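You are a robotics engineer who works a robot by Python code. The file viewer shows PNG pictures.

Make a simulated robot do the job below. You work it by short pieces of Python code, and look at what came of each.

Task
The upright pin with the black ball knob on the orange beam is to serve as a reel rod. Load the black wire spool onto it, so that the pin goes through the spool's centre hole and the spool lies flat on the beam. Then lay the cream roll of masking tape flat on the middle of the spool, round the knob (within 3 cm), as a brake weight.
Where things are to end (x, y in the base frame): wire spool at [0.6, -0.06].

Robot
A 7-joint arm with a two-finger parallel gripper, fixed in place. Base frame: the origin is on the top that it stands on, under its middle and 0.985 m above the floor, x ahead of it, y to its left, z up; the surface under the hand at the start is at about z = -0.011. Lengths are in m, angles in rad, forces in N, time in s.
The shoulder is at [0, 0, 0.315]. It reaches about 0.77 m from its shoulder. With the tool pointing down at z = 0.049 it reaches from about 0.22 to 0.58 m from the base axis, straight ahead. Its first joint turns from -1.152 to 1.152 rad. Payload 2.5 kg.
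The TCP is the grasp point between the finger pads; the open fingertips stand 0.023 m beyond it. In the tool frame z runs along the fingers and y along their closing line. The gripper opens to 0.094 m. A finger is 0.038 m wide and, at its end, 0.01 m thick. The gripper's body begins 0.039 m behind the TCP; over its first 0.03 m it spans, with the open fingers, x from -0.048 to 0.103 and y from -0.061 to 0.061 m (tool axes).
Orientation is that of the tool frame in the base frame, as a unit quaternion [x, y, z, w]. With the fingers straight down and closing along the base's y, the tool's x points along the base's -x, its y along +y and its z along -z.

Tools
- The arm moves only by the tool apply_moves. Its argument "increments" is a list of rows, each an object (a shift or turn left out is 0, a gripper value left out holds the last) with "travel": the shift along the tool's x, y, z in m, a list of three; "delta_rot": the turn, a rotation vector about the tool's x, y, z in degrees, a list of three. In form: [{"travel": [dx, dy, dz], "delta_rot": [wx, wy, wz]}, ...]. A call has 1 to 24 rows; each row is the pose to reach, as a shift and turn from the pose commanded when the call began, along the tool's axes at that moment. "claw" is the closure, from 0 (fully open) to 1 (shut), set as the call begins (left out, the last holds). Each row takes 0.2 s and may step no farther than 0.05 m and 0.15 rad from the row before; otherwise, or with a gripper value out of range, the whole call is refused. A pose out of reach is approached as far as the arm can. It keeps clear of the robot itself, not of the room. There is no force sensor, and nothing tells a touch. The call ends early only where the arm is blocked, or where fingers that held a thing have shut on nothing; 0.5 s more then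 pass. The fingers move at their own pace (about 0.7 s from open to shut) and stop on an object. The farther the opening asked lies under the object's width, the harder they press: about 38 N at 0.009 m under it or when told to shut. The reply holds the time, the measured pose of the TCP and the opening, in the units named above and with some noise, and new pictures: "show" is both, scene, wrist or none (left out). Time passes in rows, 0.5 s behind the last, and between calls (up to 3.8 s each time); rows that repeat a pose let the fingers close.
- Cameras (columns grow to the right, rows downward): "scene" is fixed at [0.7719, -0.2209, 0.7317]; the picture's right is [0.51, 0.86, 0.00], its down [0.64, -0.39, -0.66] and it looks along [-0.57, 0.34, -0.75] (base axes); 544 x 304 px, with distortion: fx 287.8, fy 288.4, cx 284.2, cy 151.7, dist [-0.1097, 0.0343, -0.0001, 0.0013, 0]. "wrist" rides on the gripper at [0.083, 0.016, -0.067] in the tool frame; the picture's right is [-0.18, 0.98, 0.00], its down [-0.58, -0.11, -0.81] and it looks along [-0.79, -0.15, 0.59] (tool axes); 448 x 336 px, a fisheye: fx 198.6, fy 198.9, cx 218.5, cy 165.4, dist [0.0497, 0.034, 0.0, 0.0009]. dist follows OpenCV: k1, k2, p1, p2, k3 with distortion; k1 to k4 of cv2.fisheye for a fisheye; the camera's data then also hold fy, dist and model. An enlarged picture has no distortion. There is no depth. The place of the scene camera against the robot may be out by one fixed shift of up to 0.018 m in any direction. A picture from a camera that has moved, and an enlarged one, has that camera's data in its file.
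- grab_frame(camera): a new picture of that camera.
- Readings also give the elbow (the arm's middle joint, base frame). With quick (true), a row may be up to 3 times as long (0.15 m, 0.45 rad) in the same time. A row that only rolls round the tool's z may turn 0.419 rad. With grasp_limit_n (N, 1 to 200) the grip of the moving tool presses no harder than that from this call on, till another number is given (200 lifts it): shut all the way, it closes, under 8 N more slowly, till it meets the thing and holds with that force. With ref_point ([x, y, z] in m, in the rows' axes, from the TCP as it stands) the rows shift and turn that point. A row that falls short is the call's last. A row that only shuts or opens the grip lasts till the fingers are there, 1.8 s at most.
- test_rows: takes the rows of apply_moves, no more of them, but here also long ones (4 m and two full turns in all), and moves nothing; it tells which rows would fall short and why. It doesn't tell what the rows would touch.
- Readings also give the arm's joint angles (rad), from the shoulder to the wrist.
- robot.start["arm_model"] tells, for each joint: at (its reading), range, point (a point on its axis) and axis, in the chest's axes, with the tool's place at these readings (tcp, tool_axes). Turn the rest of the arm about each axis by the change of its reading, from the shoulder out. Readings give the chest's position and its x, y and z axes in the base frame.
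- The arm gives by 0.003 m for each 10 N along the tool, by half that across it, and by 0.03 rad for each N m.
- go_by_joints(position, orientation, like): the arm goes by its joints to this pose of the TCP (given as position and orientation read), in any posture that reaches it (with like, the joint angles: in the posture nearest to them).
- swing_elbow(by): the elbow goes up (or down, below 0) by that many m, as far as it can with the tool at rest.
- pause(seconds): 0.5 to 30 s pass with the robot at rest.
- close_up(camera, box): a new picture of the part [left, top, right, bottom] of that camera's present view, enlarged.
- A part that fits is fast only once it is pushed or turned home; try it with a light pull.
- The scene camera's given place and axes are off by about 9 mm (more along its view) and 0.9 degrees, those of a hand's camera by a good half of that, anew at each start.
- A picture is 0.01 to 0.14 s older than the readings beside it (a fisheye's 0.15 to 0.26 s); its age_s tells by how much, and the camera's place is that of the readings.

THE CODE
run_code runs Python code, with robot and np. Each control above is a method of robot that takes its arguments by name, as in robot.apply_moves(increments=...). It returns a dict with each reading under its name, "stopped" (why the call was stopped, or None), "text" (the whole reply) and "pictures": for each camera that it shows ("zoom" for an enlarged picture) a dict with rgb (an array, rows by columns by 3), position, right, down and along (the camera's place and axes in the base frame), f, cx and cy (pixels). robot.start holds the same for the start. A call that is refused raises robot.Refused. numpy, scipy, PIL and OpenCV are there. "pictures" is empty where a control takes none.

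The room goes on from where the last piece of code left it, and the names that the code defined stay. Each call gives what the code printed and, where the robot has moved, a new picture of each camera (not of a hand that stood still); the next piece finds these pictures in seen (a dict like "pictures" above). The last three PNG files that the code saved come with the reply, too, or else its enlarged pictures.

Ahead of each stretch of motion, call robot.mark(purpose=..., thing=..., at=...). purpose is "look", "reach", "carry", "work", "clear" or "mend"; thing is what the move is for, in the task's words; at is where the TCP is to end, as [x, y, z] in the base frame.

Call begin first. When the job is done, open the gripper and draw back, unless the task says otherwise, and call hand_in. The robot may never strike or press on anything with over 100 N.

Request:
begin()

```text
The code runs in /workdir/runs/start0.
t: 0.0
position: [0.3707, 0.0397, 0.3333]
orientation: [0.0, 1.0, 0.0, 0.0]
grip_width: 0.0939
joint angles: [-0.112, 0.206, -0.005, 1.787, 0.002, 1.148, 0.106]
elbow: [0.0872, 0.01, 0.6033]
chest position: [0.001, 0.0002, 0.3157]
chest axes: [[1.0, -0.0002, 0.0], [0.0002, 1.0, 0.0], [0.0, 0.0, 1.0]]
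at 0 s; pictures: scene, wrist
```

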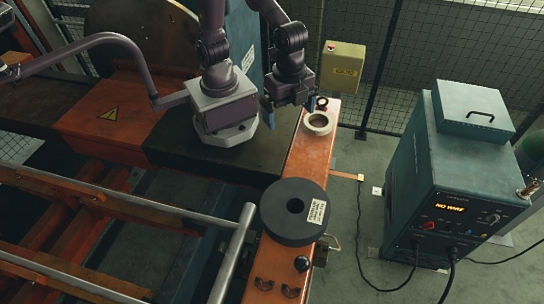

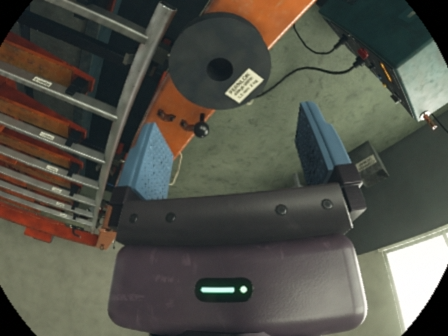

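```python
import json
s=robot.start
print({k:(v if k!='pictures' else None) for k,v in s.items()})
for k,p in s['pictures'].items():
    print(k,{kk:vv for kk,vv in p.items() if kk!='rgb'})
from PIL import Image
z1=robot.close_up(camera='scene',box=[230,160,370,304])
print(z1['text'])
print({kk:vv for kk,vv in z1['pictures']['zoom'].items() if kk!='rgb'}, z1['pictures']['zoom']['rgb'].shape)
z2=robot.close_up(camera='scene',box=[270,80,370,170])
z3=robot.close_up(camera='wrist',box=[140,0,300,160])
```

```text
{'stopped': None, 'text': 't: 0.0\nposition: [0.3707, 0.0397, 0.3333]\norientation: [0.0, 1.0, 0.0, 0.0]\ngrip_width: 0.0939\njoint angles: [-0.112, 0.206, -0.005, 1.787, 0.002, 1.148, 0.106]\nelbow: [0.0872, 0.01, 0.6033]\nchest position: [0.001, 0.0002, 0.3157]\nchest axes: [[1.0, -0.0002, 0.0], [0.0002, 1.0, 0.0], [0.0, 0.0, 1.0]]', 't': 0.0, 'position': [0.3707, 0.0397, 0.3333], 'orientation': [0.0, 1.0, 0.0, 0.0], 'grip_width': 0.0939, 'joint angles': [-0.112, 0.206, -0.005, 1.787, 0.002, 1.148, 0.106], 'elbow': [0.0872, 0.01, 0.6033], 'chest position': [0.001, 0.0002, 0.3157], 'chest axes': [[1.0, -0.0002, 0.0], [0.0002, 1.0, 0.0], [0.0, 0.0, 1.0]], 'pictures': None, 'arm_model': {'at': [-0.111, 0.20543, -0.00471, 1.78757, 0.00105, 1.1486, 0.10594], 'range': [[-1.11701, 1.11701], [-1.46608, 2.05949], [-2.56563, 2.56563], [0.03491, 2.56563], [-2.86234, 2.86234], [-2.00713, 2.00713], [-3.00197, 3.00197]], 'point': [[0.0, 0.0, -0.115], [0.0, 0.0, 0.0], [0.0182, 0.002, 0.0881], [0.0875, 0.0096, 0.2881], [0.1857, 0.0201, 0.2737], [0.3707, 0.0397, 0.1902], [0.3707, 0.0397, 0.1262]], 'axis': [[0.0, 0.0, -1.0], [-0.1107, 0.9939, 0.0], [0.2027, 0.0226, 0.979], [-0.1061, 0.9944, -0.001], [0.9071, 0.0963, -0.4098], [-0.1056, 0.9944, 0.0], [0.0, 0.0, -1.0]], 'slides': [False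, False, False, False, False, False, False], 'tcp': [0.3707, 0.0397, 0.0192], 'tool_axes': [[-1.0, 0.0002, 0.0], [0.0002, 1.0, 0.0], [0.0, 0.0, -1.0]]}}
scene {'position': array([ 0.7719, -0.2209,  0.7317]), 'right': array([0.5137, 0.8579, 0.    ]), 'down': array([ 0.6436, -0.3854, -0.6612]), 'along': array([-0.5673,  0.3397, -0.7502]), 'f': 287.8, 'cx': 284.2, 'cy': 151.7, 'fy': 288.4, 'dist': array([-1.097e-01,  3.430e-02, -1.000e-04,  1.300e-03,  0.000e+00]), 'model': 'radial', 'age_s': 0.107}
wrist {'position': array([0.2885, 0.0542, 0.401 ]), 'right': array([ 1.833e-01,  9.830e-01, -6.000e-04]), 'down': array([ 0.5812, -0.1078,  0.8066]), 'along': array([ 0.7929, -0.1482, -0.5911]), 'f': 198.6, 'cx': 218.5, 'cy': 165.4, 'fy': 198.9, 'dist': array([0.0497, 0.034 , 0.    , 0.0009]), 'model': 'fisheye', 'age_s': 0.221}
2.05 times; it has an f, cx and cy of its own
{'position': array([ 0.7719, -0.2209,  0.7317]), 'right': array([0.5137, 0.8579, 0.    ]), 'down': array([ 0.6436, -0.3854, -0.6612]), 'along': array([-0.5673,  0.3397, -0.7502]), 'f': 590.8, 'cx': 238.2, 'cy': -17.1, 'age_s': 0.107} (307, 544, 3)
at 0 s; pictures: 002_zoom.png, 003_zoom.png, 004_zoom.png
```

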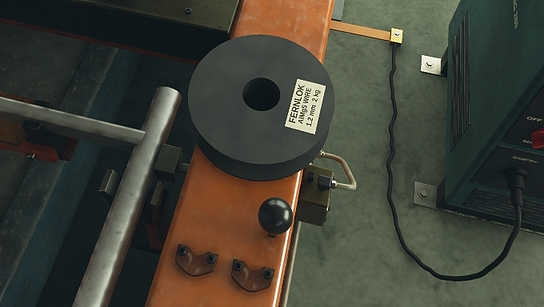

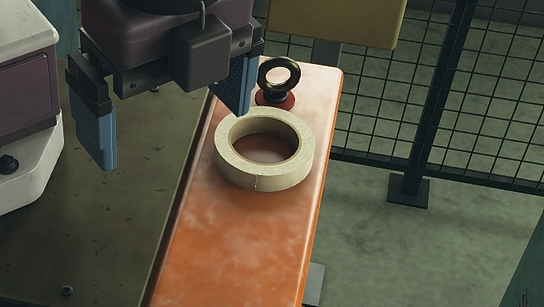

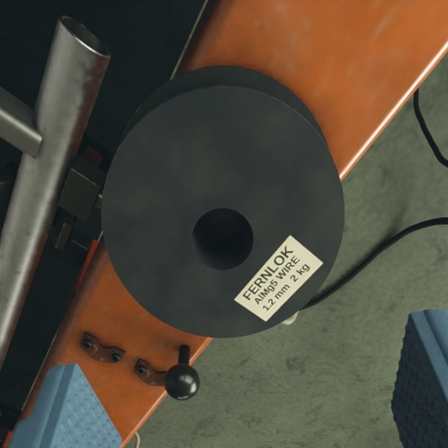

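```python
import cv2
def info(p): return {kk:vv for kk,vv in p.items() if kk!='rgb'}
Z={}
def cu(name,cam,box,scale=2):
    z=robot.close_up(camera=cam,box=box)
    p=z['pictures']['zoom']; Z[name]=p
    print(name,z['text'],p['f'],p['cx'],p['cy'],p['rgb'].shape)
    im=Image.fromarray(p['rgb']); im=im.resize((im.width*scale,im.height*scale),Image.LANCZOS); im.save(name+'.png')
    return p
cu('s_spool','scene',[250,172,340,252])
cu('s_pin','scene',[260,240,345,290])
cu('w_pin','wrist',[160,90,235,146])
```

```text
s_spool 3.77 times; it has an f, cx and cy of its own 1084.7 230.8 -76.5 (307, 544, 3)
s_pin 5.79 times; it has an f, cx and cy of its own 1666.6 163.3 -515.9 (307, 544, 3)
w_pin 5.62 times; it has an f, cx and cy of its own 1115.8 350.7 504.6 (448, 448, 3)
at 0 s; pictures: s_spool.png, s_pin.png, w_pin.png
```

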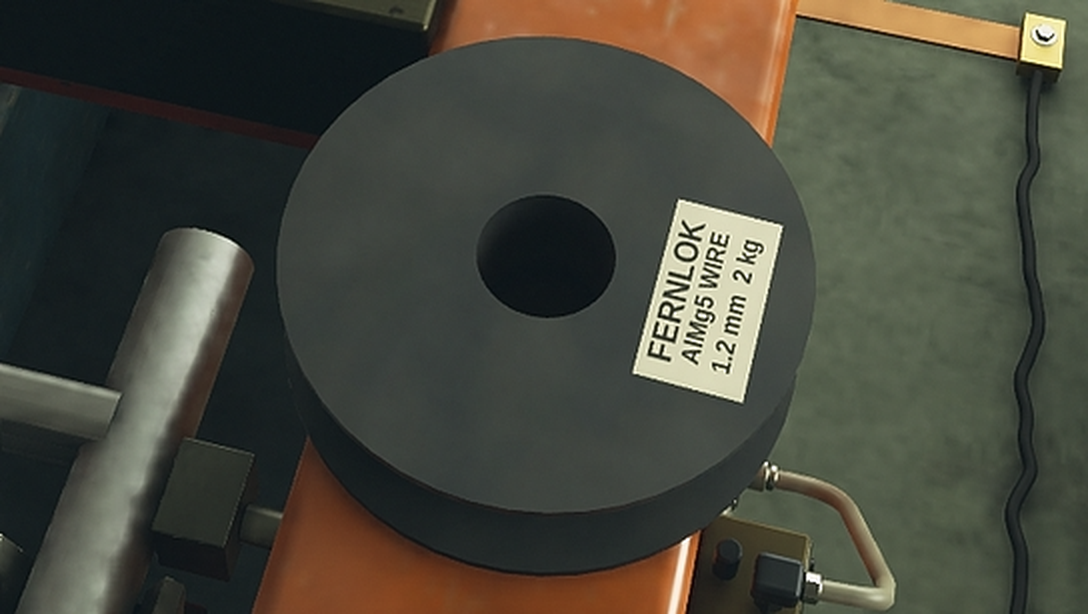

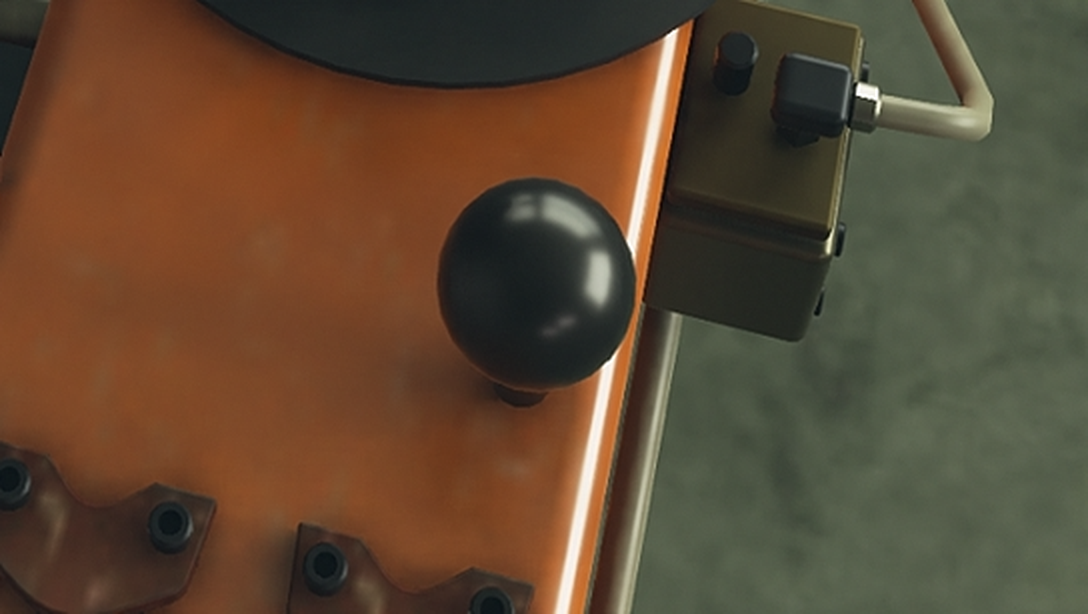

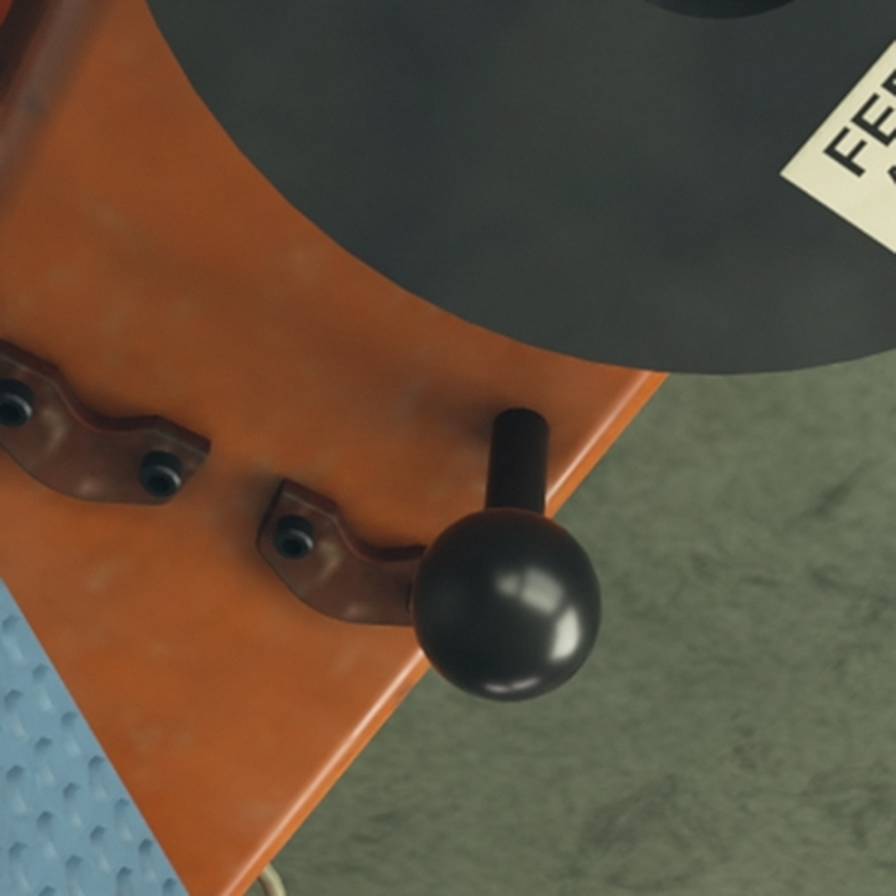

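```python
def ray(p,u,v):
    if 'dist' in p:
        K=np.array([[p['f'],0,p['cx']],[0,p['fy'],p['cy']],[0,0,1]])
        pt=np.array([[[u,v]]],float)
        if p['model']=='fisheye': x,y=cv2.fisheye.undistortPoints(pt,K,np.array(p['dist']))[0,0]
        else: x,y=cv2.undistortPoints(pt,K,np.array(p['dist']))[0,0]
    else:
        x=(u-p['cx'])/p['f']; y=(v-p['cy'])/p['f']
    d=x*np.array(p['right'])+y*np.array(p['down'])+np.array(p['along'])
    return np.array(p['position']),d/np.linalg.norm(d)
def proj(p,X):
    X=np.atleast_2d(X)-p['position']
    c=np.stack([X@p['right'],X@p['down'],X@p['along']],1)
    if 'dist' in p:
        K=np.array([[p['f'],0,p['cx']],[0,p['fy'],p['cy']],[0,0,1]])
        if p['model']=='fisheye': return cv2.fisheye.projectPoints(c[None],np.zeros(3),np.zeros(3),K,np.array(p['dist']))[0][0]
        return cv2.projectPoints(c,np.zeros(3),np.zeros(3),K,np.array(p['dist']))[0][:,0]
    return np.stack([p['cx']+p['f']*c[:,0]/c[:,2],p['cy']+p['f']*c[:,1]/c[:,2]],1)
def onz(p,u,v,z):
    o,d=ray(p,u,v); return o+d*(z-o[2])/d[2]
def tri(rs):
    A=np.zeros((3,3));b=np.zeros(3)
    for o,d in rs:
        M=np.eye(3)-np.outer(d,d);A+=M;b+=M@o
    X=np.linalg.solve(A,b)
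    return X,[np.linalg.norm(np.cross(X-o,d)) for o,d in rs]
np.set_printoptions(precision=4,suppress=True)
h=lambda u,v:((u+.5)/2-.5,(v+.5)/2-.5)
Z['w_spool']=z3['pictures']['zoom']; Z['s_tape']=z2['pictures']['zoom']; Z['s_wide']=z1['pictures']['zoom']
for k in Z: print(k,info(Z[k]))
X,e=tri([ray(Z['s_pin'],*h(537,284)),ray(Z['w_pin'],*h(507,604))]);print('ball',X,e)
print('ball r',99/2/Z['s_pin']['f']*((X-Z['s_pin']['position'])@Z['s_pin']['along']), 94/2/Z['w_pin']['f']*((X-Z['w_pin']['position'])@Z['w_pin']['along']))
print('bolt',tri([ray(Z['s_pin'],*h(170,523)),ray(Z['w_pin'],*h(160,474))]))
print('bolt',tri([ray(Z['s_pin'],*h(325,565)),ray(Z['w_pin'],*h(292,538))]))
print('corner',tri([ray(Z['s_pin'],*h(215,499)),ray(Z['w_pin'],*h(209,447))]))
print('pinbase',tri([ray(Z['s_pin'],*h(520,385)),ray(Z['w_pin'],*h(521,430))]))
print('hole',tri([ray(Z['s_spool'],*h(546,256)),ray(Z['w_spool'],223,239)]))
for a,b in [((679,199),(290,236)),((783,225),(323,262)),((743,402),(266,321)),((633,374),(234,298))]:
    print('label',tri([ray(Z['s_spool'],*h(*a)),ray(Z['w_spool'],*b)]))
```

```text
s_spool {'position': array([ 0.7719, -0.2209,  0.7317]), 'right': array([0.5137, 0.8579, 0.    ]), 'down': array([ 0.6436, -0.3854, -0.6612]), 'along': array([-0.5673,  0.3397, -0.7502]), 'f': 1084.7, 'cx': 230.8, 'cy': -76.5, 'age_s': 0.107}
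s_pin {'position': array([ 0.7719, -0.2209,  0.7317]), 'right': array([0.5137, 0.8579, 0.    ]), 'down': array([ 0.6436, -0.3854, -0.6612]), 'along': array([-0.5673,  0.3397, -0.7502]), 'f': 1666.6, 'cx': 163.3, 'cy': -515.9, 'age_s': 0.107}
w_pin {'position': array([0.2885, 0.0542, 0.401 ]), 'right': array([ 0.1833,  0.983 , -0.0006]), 'down': array([ 0.5812, -0.1078,  0.8066]), 'along': array([ 0.7929, -0.1482, -0.5911]), 'f': 1115.8, 'cx': 350.7, 'cy': 504.6, 'age_s': 0.221}
w_spool {'position': array([0.2885, 0.0542, 0.401 ]), 'right': array([ 0.1833,  0.983 , -0.0006]), 'down': array([ 0.5812, -0.1078,  0.8066]), 'along': array([ 0.7929, -0.1482, -0.5911]), 'f': 427.1, 'cx': 219.2, 'cy': 459.5, 'age_s': 0.221}
s_tape {'position': array([ 0.7719, -0.2209,  0.7317]), 'right': array([0.5137, 0.8579, 0.    ]), 'down': array([ 0.6436, -0.3854, -0.6612]), 'along': array([-0.5673,  0.3397, -0.7502]), 'f': 970.6, 'cx': 149.2, 'cy': 244.9, 'age_s': 0.107}
s_wide {'position': array([ 0.7719, -0.2209,  0.7317]), 'right': array([0.5137, 0.8579, 0.    ]), 'down': array([ 0.6436, -0.3854, -0.6612]), 'along': array([-0.5673,  0.3397, -0.7502]), 'f': 590.8, 'cx': 238.2, 'cy': -17.1, 'age_s': 0.107}
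ball [ 0.5901 -0.0523  0.0642] [np.float64(0.009754583015167639), np.float64(0.009754583015167599)]
ball r 0.01963800531921861 0.019122539549709335
bolt (array([ 0.5807, -0.1312,  0.0184]), [np.float64(0.010473530626333162), np.float64(0.010473530626333265)])
bolt (array([ 0.6031, -0.1084,  0.0188]), [np.float64(0.010240403923320644), np.float64(0.010240403923320679)])
corner (array([ 0.5797, -0.1203,  0.0129]), [np.float64(0.010491794778523772), np.float64(0.010491794778523703)])
pinbase (array([ 0.5907, -0.053 ,  0.0087]), [np.float64(0.01046474757230702), np.float64(0.010464747572306992)])
hole (array([0.4497, 0.0175, 0.0638]), [np.float64(0.009575729124732152), np.float64(0.009575729124732212)])
label (array([0.4551, 0.0692, 0.068 ]), [np.float64(0.008957084283689925), np.float64(0.008957084283689982)])
label (array([0.4817, 0.0949, 0.0669]), [np.float64(0.008388134293913427), np.float64(0.008388134293913347)])
label (array([0.5301, 0.0437, 0.0649]), [np.float64(0.009052303145519119), np.float64(0.009052303145519188)])
label (array([0.5026, 0.0183, 0.0632]), [np.float64(0.009145525540320375), np.float64(0.009145525540320401)])
at 0 s; pictures: none, as the robot has not moved
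```

```python
cu('s_grip','scene',[245,60,345,135])
cu('s_base','scene',[175,60,295,160])
cu('s_all','scene',[130,0,430,304])
```

```text
s_grip 4.03 times; it has an f, cx and cy of its own 1159.4 227.7 374.2 (307, 544, 3)
s_base 3.00 times; it has an f, cx and cy of its own 862.6 424.0 281.7 (307, 544, 3)
s_all 0.95 times; it has an f, cx and cy of its own 274.7 276.9 153.2 (307, 544, 3)
at 0 s; pictures: s_grip.png, s_base.png, s_all.png
```

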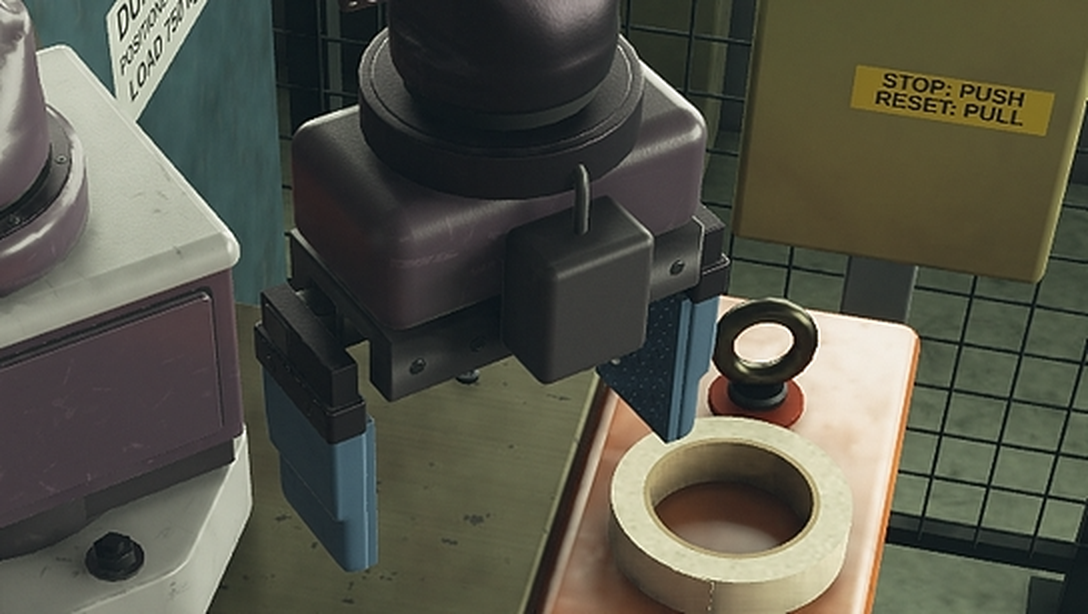

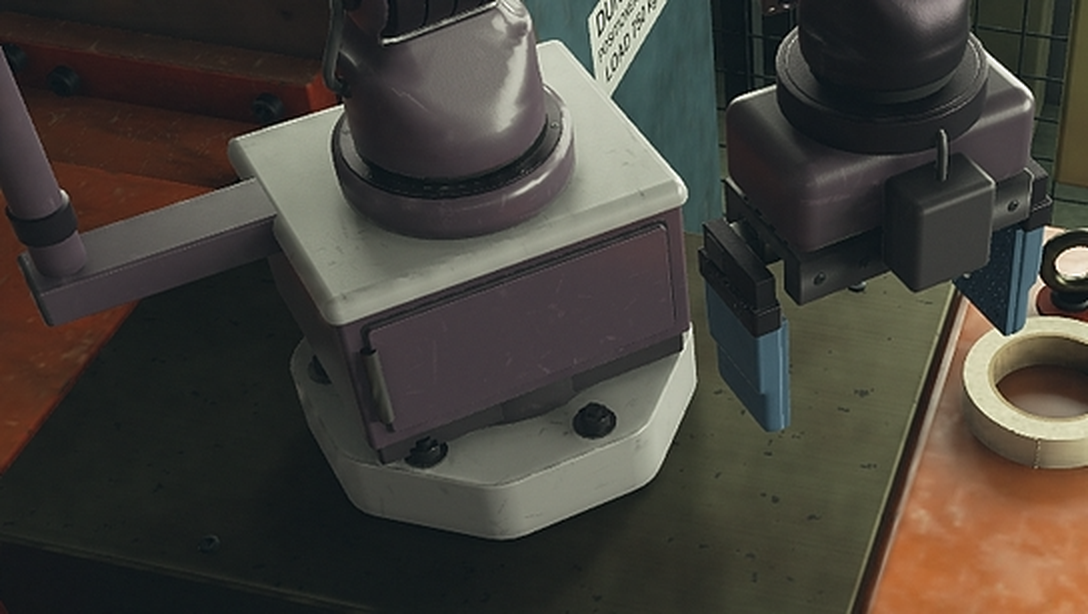

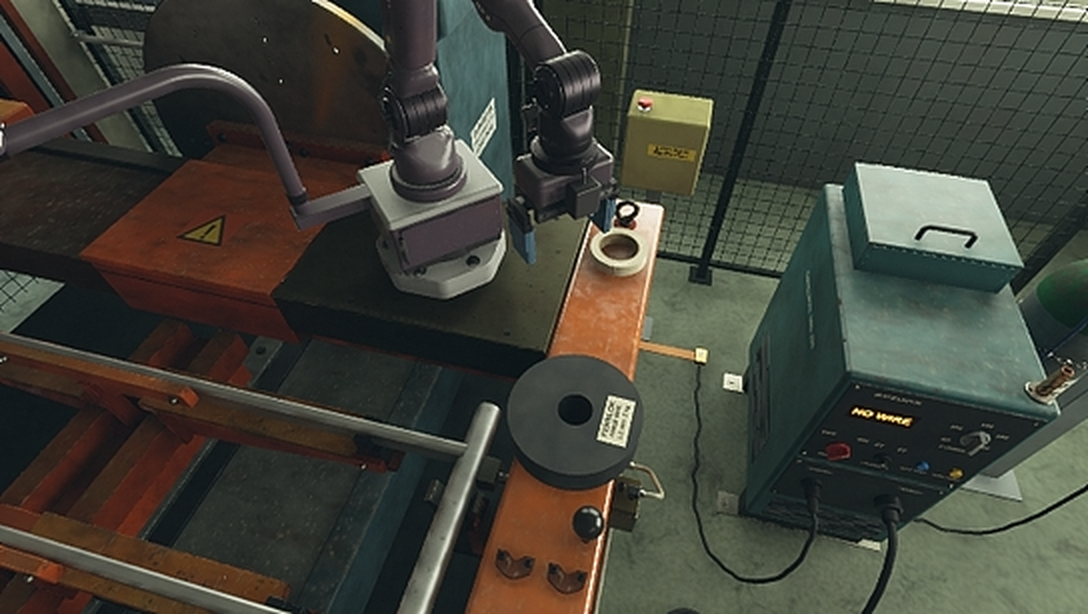

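```python
cu('w_lf','wrist',[105,110,195,210])
cu('w_rf','wrist',[280,90,370,200])
cu('w_weld','wrist',[290,0,440,130])
```

```text
w_lf 4.00 times; it has an f, cx and cy of its own 795.0 526.6 248.9 (448, 448, 3)
w_rf 3.32 times; it has an f, cx and cy of its own 659.7 -193.8 310.2 (448, 448, 3)
w_weld 1.15 times; it has an f, cx and cy of its own 228.8 -42.9 490.5 (448, 448, 3)
at 0 s; pictures: w_lf.png, w_rf.png, w_weld.png
```

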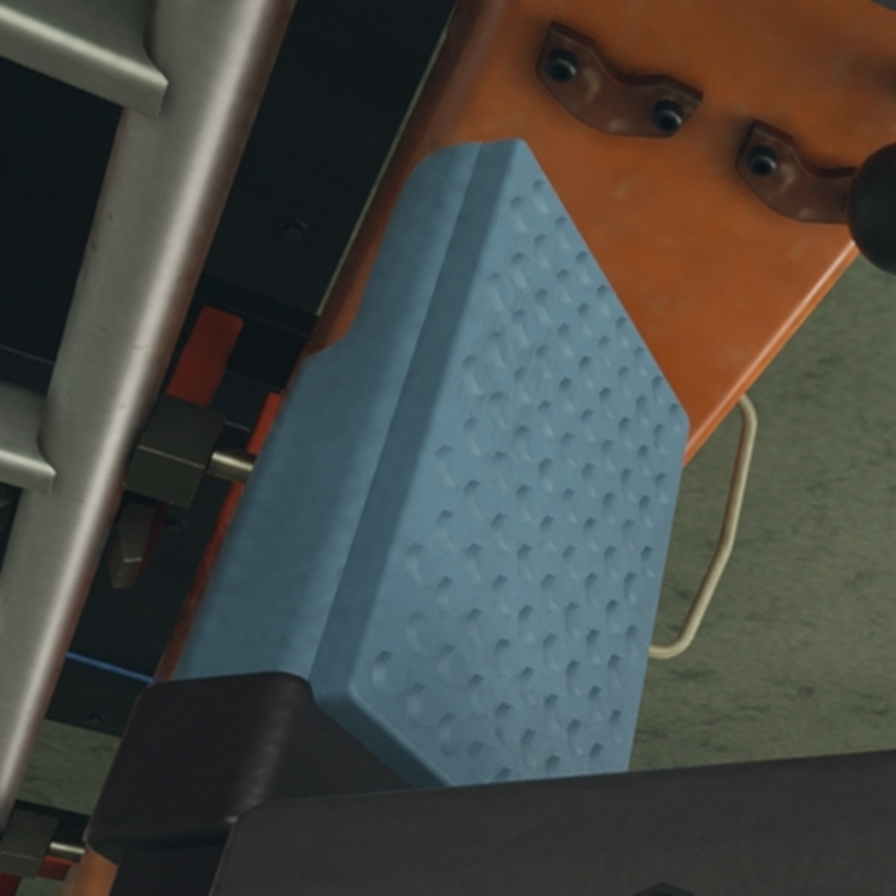

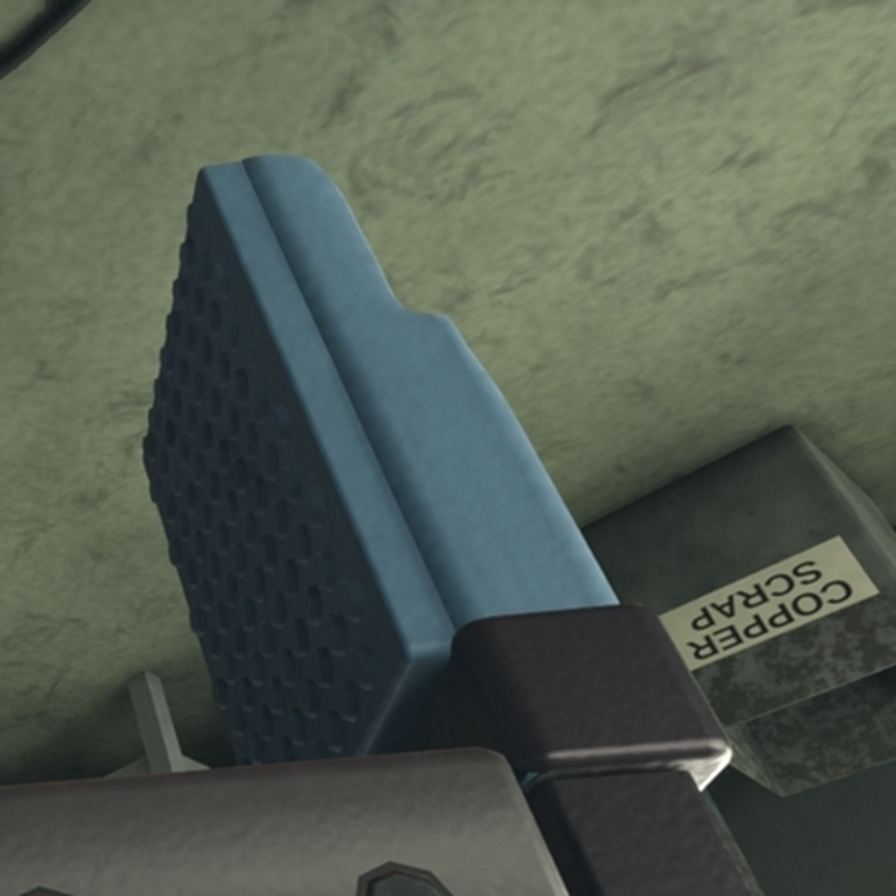

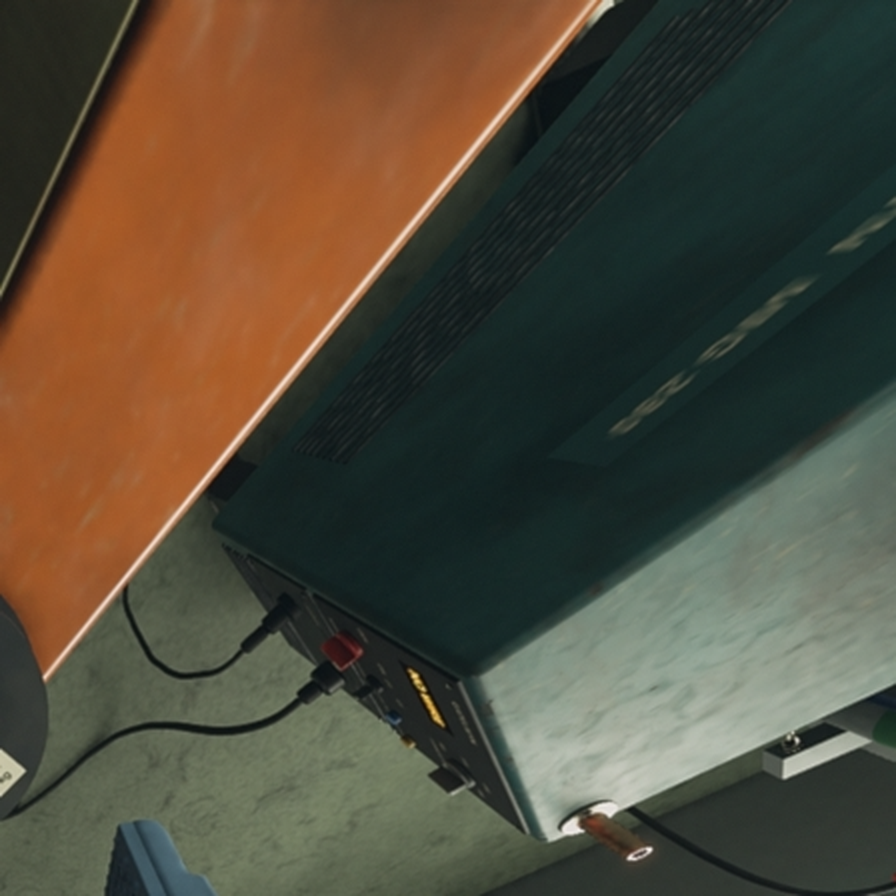

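```python
cu('s_weld','scene',[390,180,530,280])
cu('s_lad','scene',[130,180,290,304])
cu('w_lad','wrist',[60,0,200,160])
```

```text
s_weld 2.79 times; it has an f, cx and cy of its own 804.0 -249.1 -80.1 (307, 544, 3)
s_lad 2.31 times; it has an f, cx and cy of its own 664.8 454.5 -65.4 (307, 544, 3)
w_lad 1.83 times; it has an f, cx and cy of its own 363.8 460.6 457.8 (448, 448, 3)
at 0 s; pictures: s_weld.png, s_lad.png, w_lad.png
```

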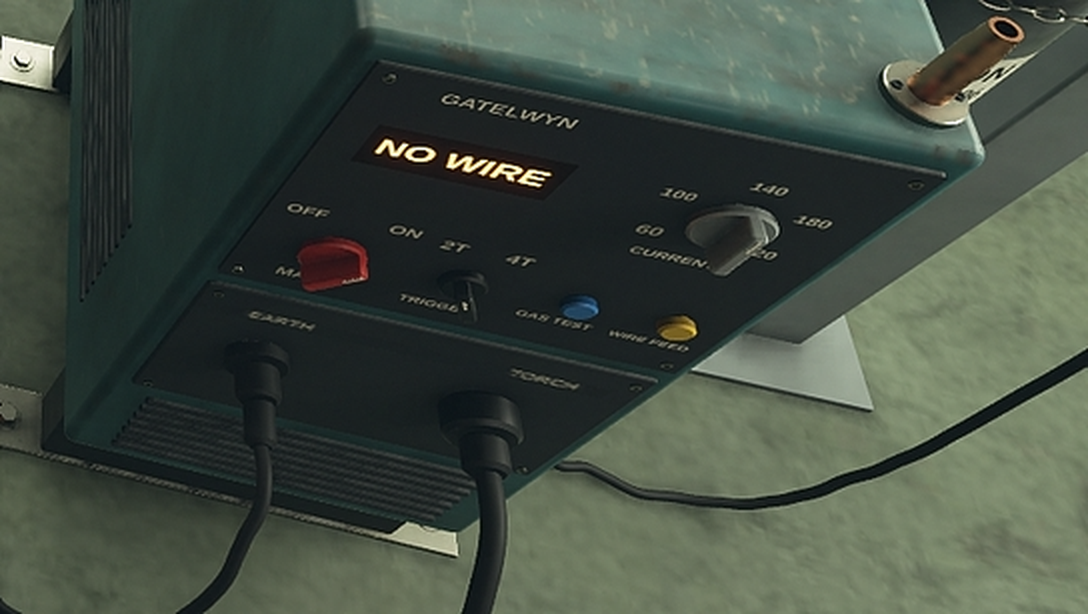

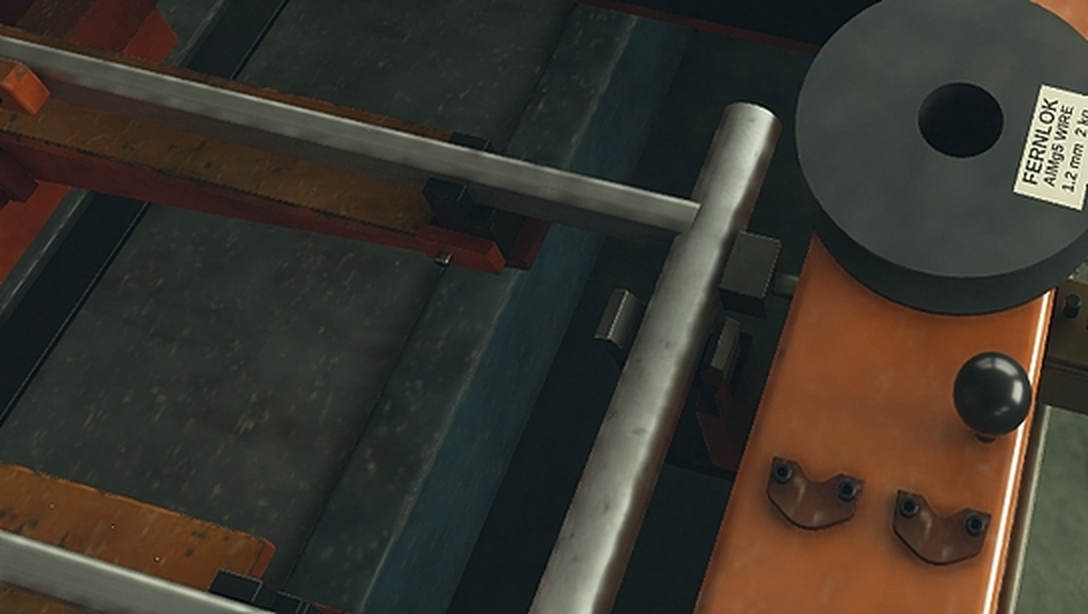

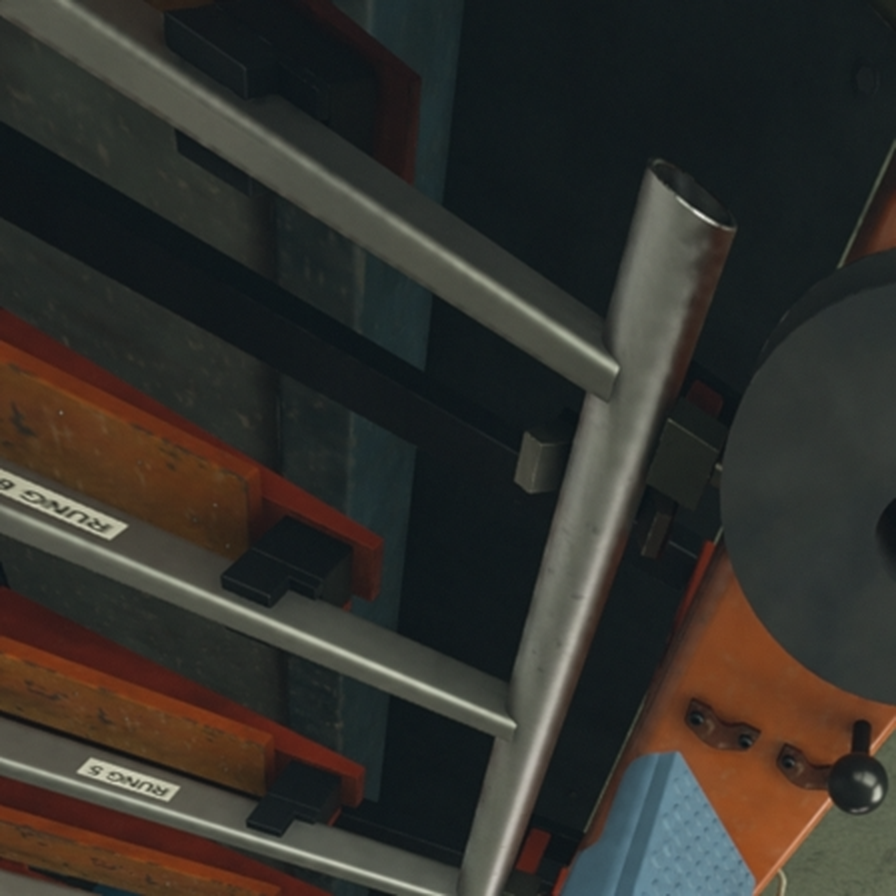

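```python
from scipy.optimize import least_squares
from scipy.spatial.transform import Rotation as Rot
from scipy.ndimage import map_coordinates, gaussian_filter
def refine(p,pts,nrm,rng=3,sig=0.7):
    im=p['rgb'].astype(float); im=np.sqrt(im+4)
    im=np.stack([gaussian_filter(im[...,c],sig) for c in range(3)],-1)
    ts=np.arange(-rng,rng+.01,.125); out=[];st=[]
    for q,n in zip(pts,nrm):
        P=q[None]+ts[:,None]*n[None]
        if P.min()<1 or P[:,0].max()>im.shape[1]-2 or P[:,1].max()>im.shape[0]-2: continue
        v=np.stack([map_coordinates(im[...,c],[P[:,1],P[:,0]],order=3,prefilter=False) for c in range(3)],1)
        g=np.linalg.norm(np.gradient(v,ts,axis=0),axis=1); i=g.argmax()
        if i<2 or i>len(ts)-3: continue
        out.append(P[i]);st.append(g[i])
    return np.array(out),np.array(st)
def ell_edges(p,pts,n=60,rng=3,minst=0.12,arc=None):
    (cx,cy),(a,b),ang=cv2.fitEllipse(np.array(pts,np.float32))
    t=np.linspace(0,2*np.pi,n,endpoint=False);c,s_=np.cos(np.radians(ang)),np.sin(np.radians(ang));Rm=np.array([[c,-s_],[s_,c]])
    P=np.stack([a/2*np.cos(t),b/2*np.sin(t)],1)@Rm.T+[cx,cy]
    N=np.stack([np.cos(t)/a,np.sin(t)/b],1)@Rm.T;N/=np.linalg.norm(N,axis=1)[:,None]
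    if arc is not None:
        m=arc(P);P=P[m];N=N[m]
    E,S=refine(p,P,N,rng); return E[S>minst]
H=lambda L:[h(*q) for q in L]
E={}
E['s_top']=('s_spool',ell_edges(Z['s_spool'],H([(546,37),(277,265),(815,285),(546,513),(350,105),(750,125),(360,440),(740,440)])))
E['s_hole']=('s_spool',ell_edges(Z['s_spool'],H([(546,195),(477,256),(616,256),(546,318),(497,212),(596,300)]),30))
E['w_top']=('w_spool',ell_edges(Z['w_spool'],[(224,85),(101,210),(345,210),(228,337),(135,122),(310,122),(140,300)]))
E['w_hole']=('w_spool',ell_edges(Z['w_spool'],[(223,208),(192,239),(254,239),(223,270),(201,217),(245,261)],30))
E['s_ball']=('s_pin',ell_edges(Z['s_pin'],H([(537,178),(438,284),(636,284),(537,390),(467,209),(607,359)]),30))
E['w_ball']=('w_pin',ell_edges(Z['w_pin'],H([(507,508),(413,604),(601,604),(507,701),(440,537),(574,671)]),30))
def poly_edges(p,pts,n=20,rng=3):
    pts=np.array(pts,float);
    d=np.r_[0,np.cumsum(np.linalg.norm(np.diff(pts,axis=0),axis=1))]
    from scipy.interpolate import make_interp_spline
    sp=make_interp_spline(d,pts,k=min(3,len(pts)-1));t=np.linspace(0,d[-1],n)
    P=sp(t);T=sp(t,1);N=np.stack([-T[:,1],T[:,0]],1);N/=np.linalg.norm(N,axis=1)[:,None]
    return refine(p,P,N,rng)[0]
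E['s_bot']=('s_spool',poly_edges(Z['s_spool'],H([(315,450),(380,524),(460,563),(540,576),(620,566),(690,537)])))
E['w_bot']=('w_spool',poly_edges(Z['w_spool'],[(180,74),(220,65),(260,71),(295,94),(318,122)]))
def draw(name,sets,scale=2,fn=None,p=None):
    p=p or Z[name]
    im=cv2.resize(p['rgb'],None,fx=scale,fy=scale,interpolation=cv2.INTER_CUBIC).copy()
    cols=[(0,255,0),(255,0,255),(0,255,255),(255,255,0),(255,0,0),(255,255,255)]
    for i,P in enumerate(sets):
        for q in P:
            if np.all(np.abs(q)<5000): cv2.circle(im,(int(round((q[0]+.5)*scale-.5)),int(round((q[1]+.5)*scale-.5))),1,cols[i%6],-1)
    Image.fromarray(im).save(fn or (name+'_o.png'))
for nm in ['s_spool','w_spool']:
    draw(nm,[e[1] for e in E.values() if e[0]==nm])
cu('s_ring','scene',[196,68,248,108])
```

```text
s_ring 7.43 times; it has an f, cx and cy of its own 2138.1 741.6 632.8 (307, 544, 3)
at 0 s; pictures: s_spool_o.png, w_spool_o.png, s_ring.png
```

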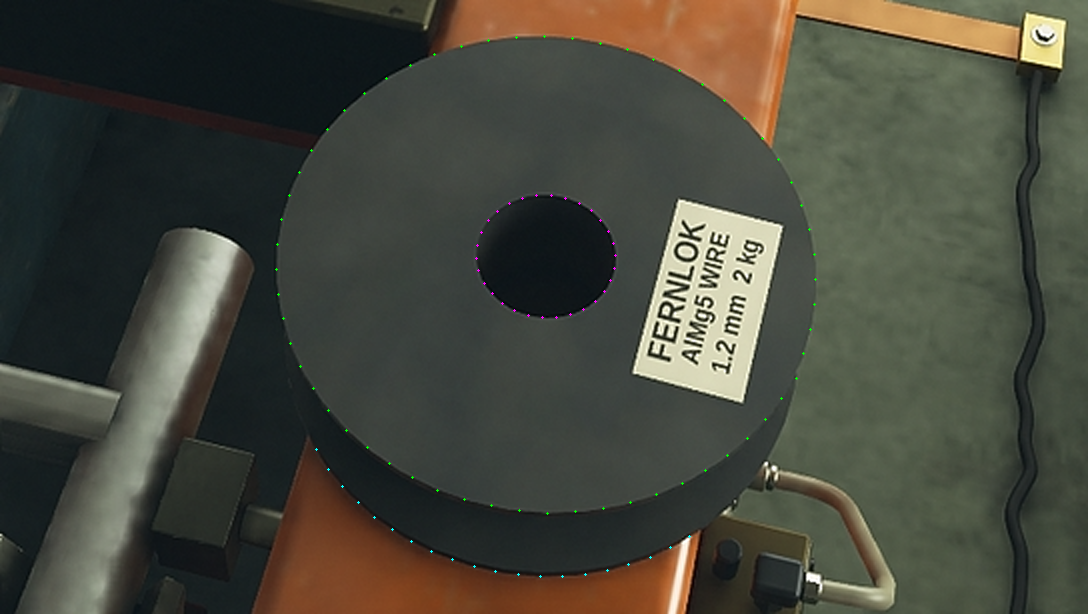

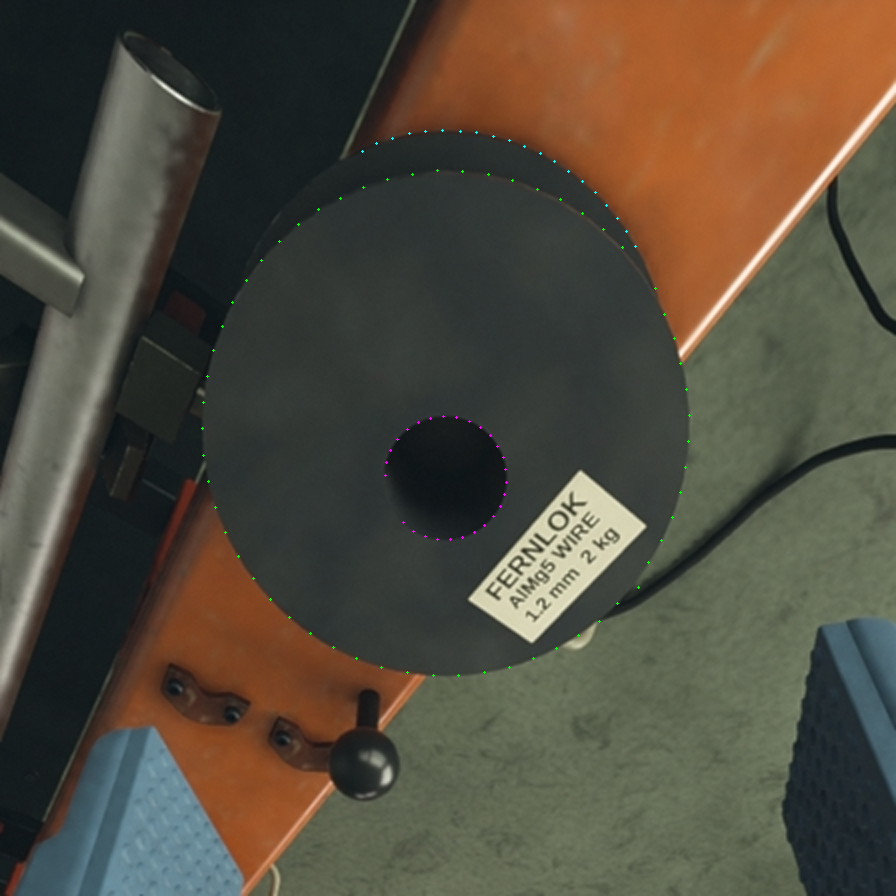

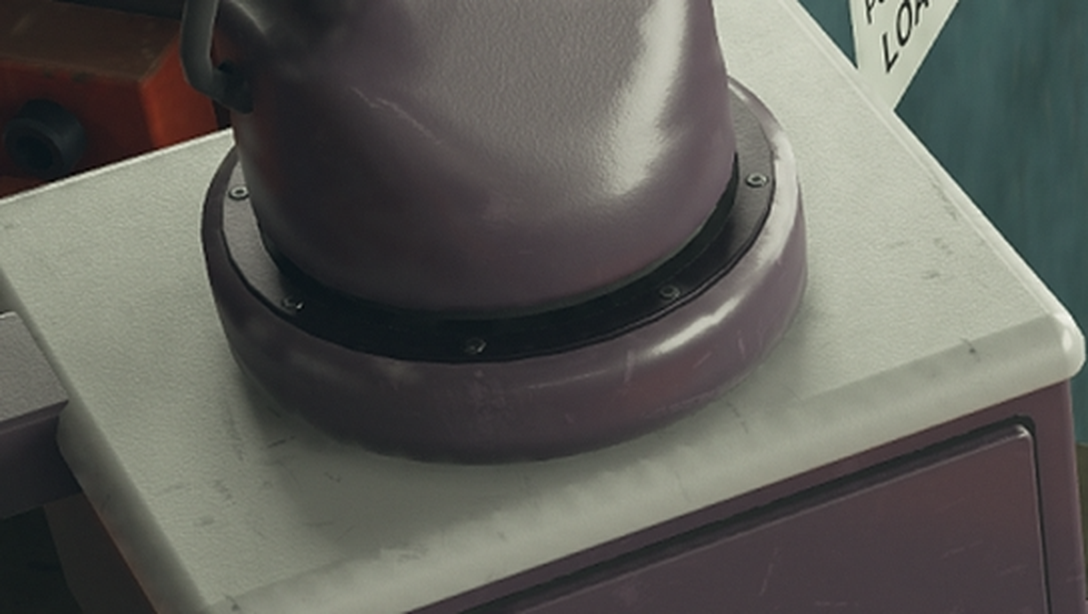

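```python
cu('s_lf','scene',[254,90,290,134])
cu('s_rf','scene',[294,90,324,120])
cu('s_tape2','scene',[296,94,340,140])
```

```text
s_lf 6.93 times; it has an f, cx and cy of its own 1995.8 357.2 429.7 (307, 544, 3)
s_rf 10.14 times; it has an f, cx and cy of its own 2917.9 19.3 628.3 (307, 544, 3)
s_tape2 6.63 times; it has an f, cx and cy of its own 1908.6 46.5 384.7 (307, 544, 3)
at 0 s; pictures: s_lf.png, s_rf.png, s_tape2.png
```

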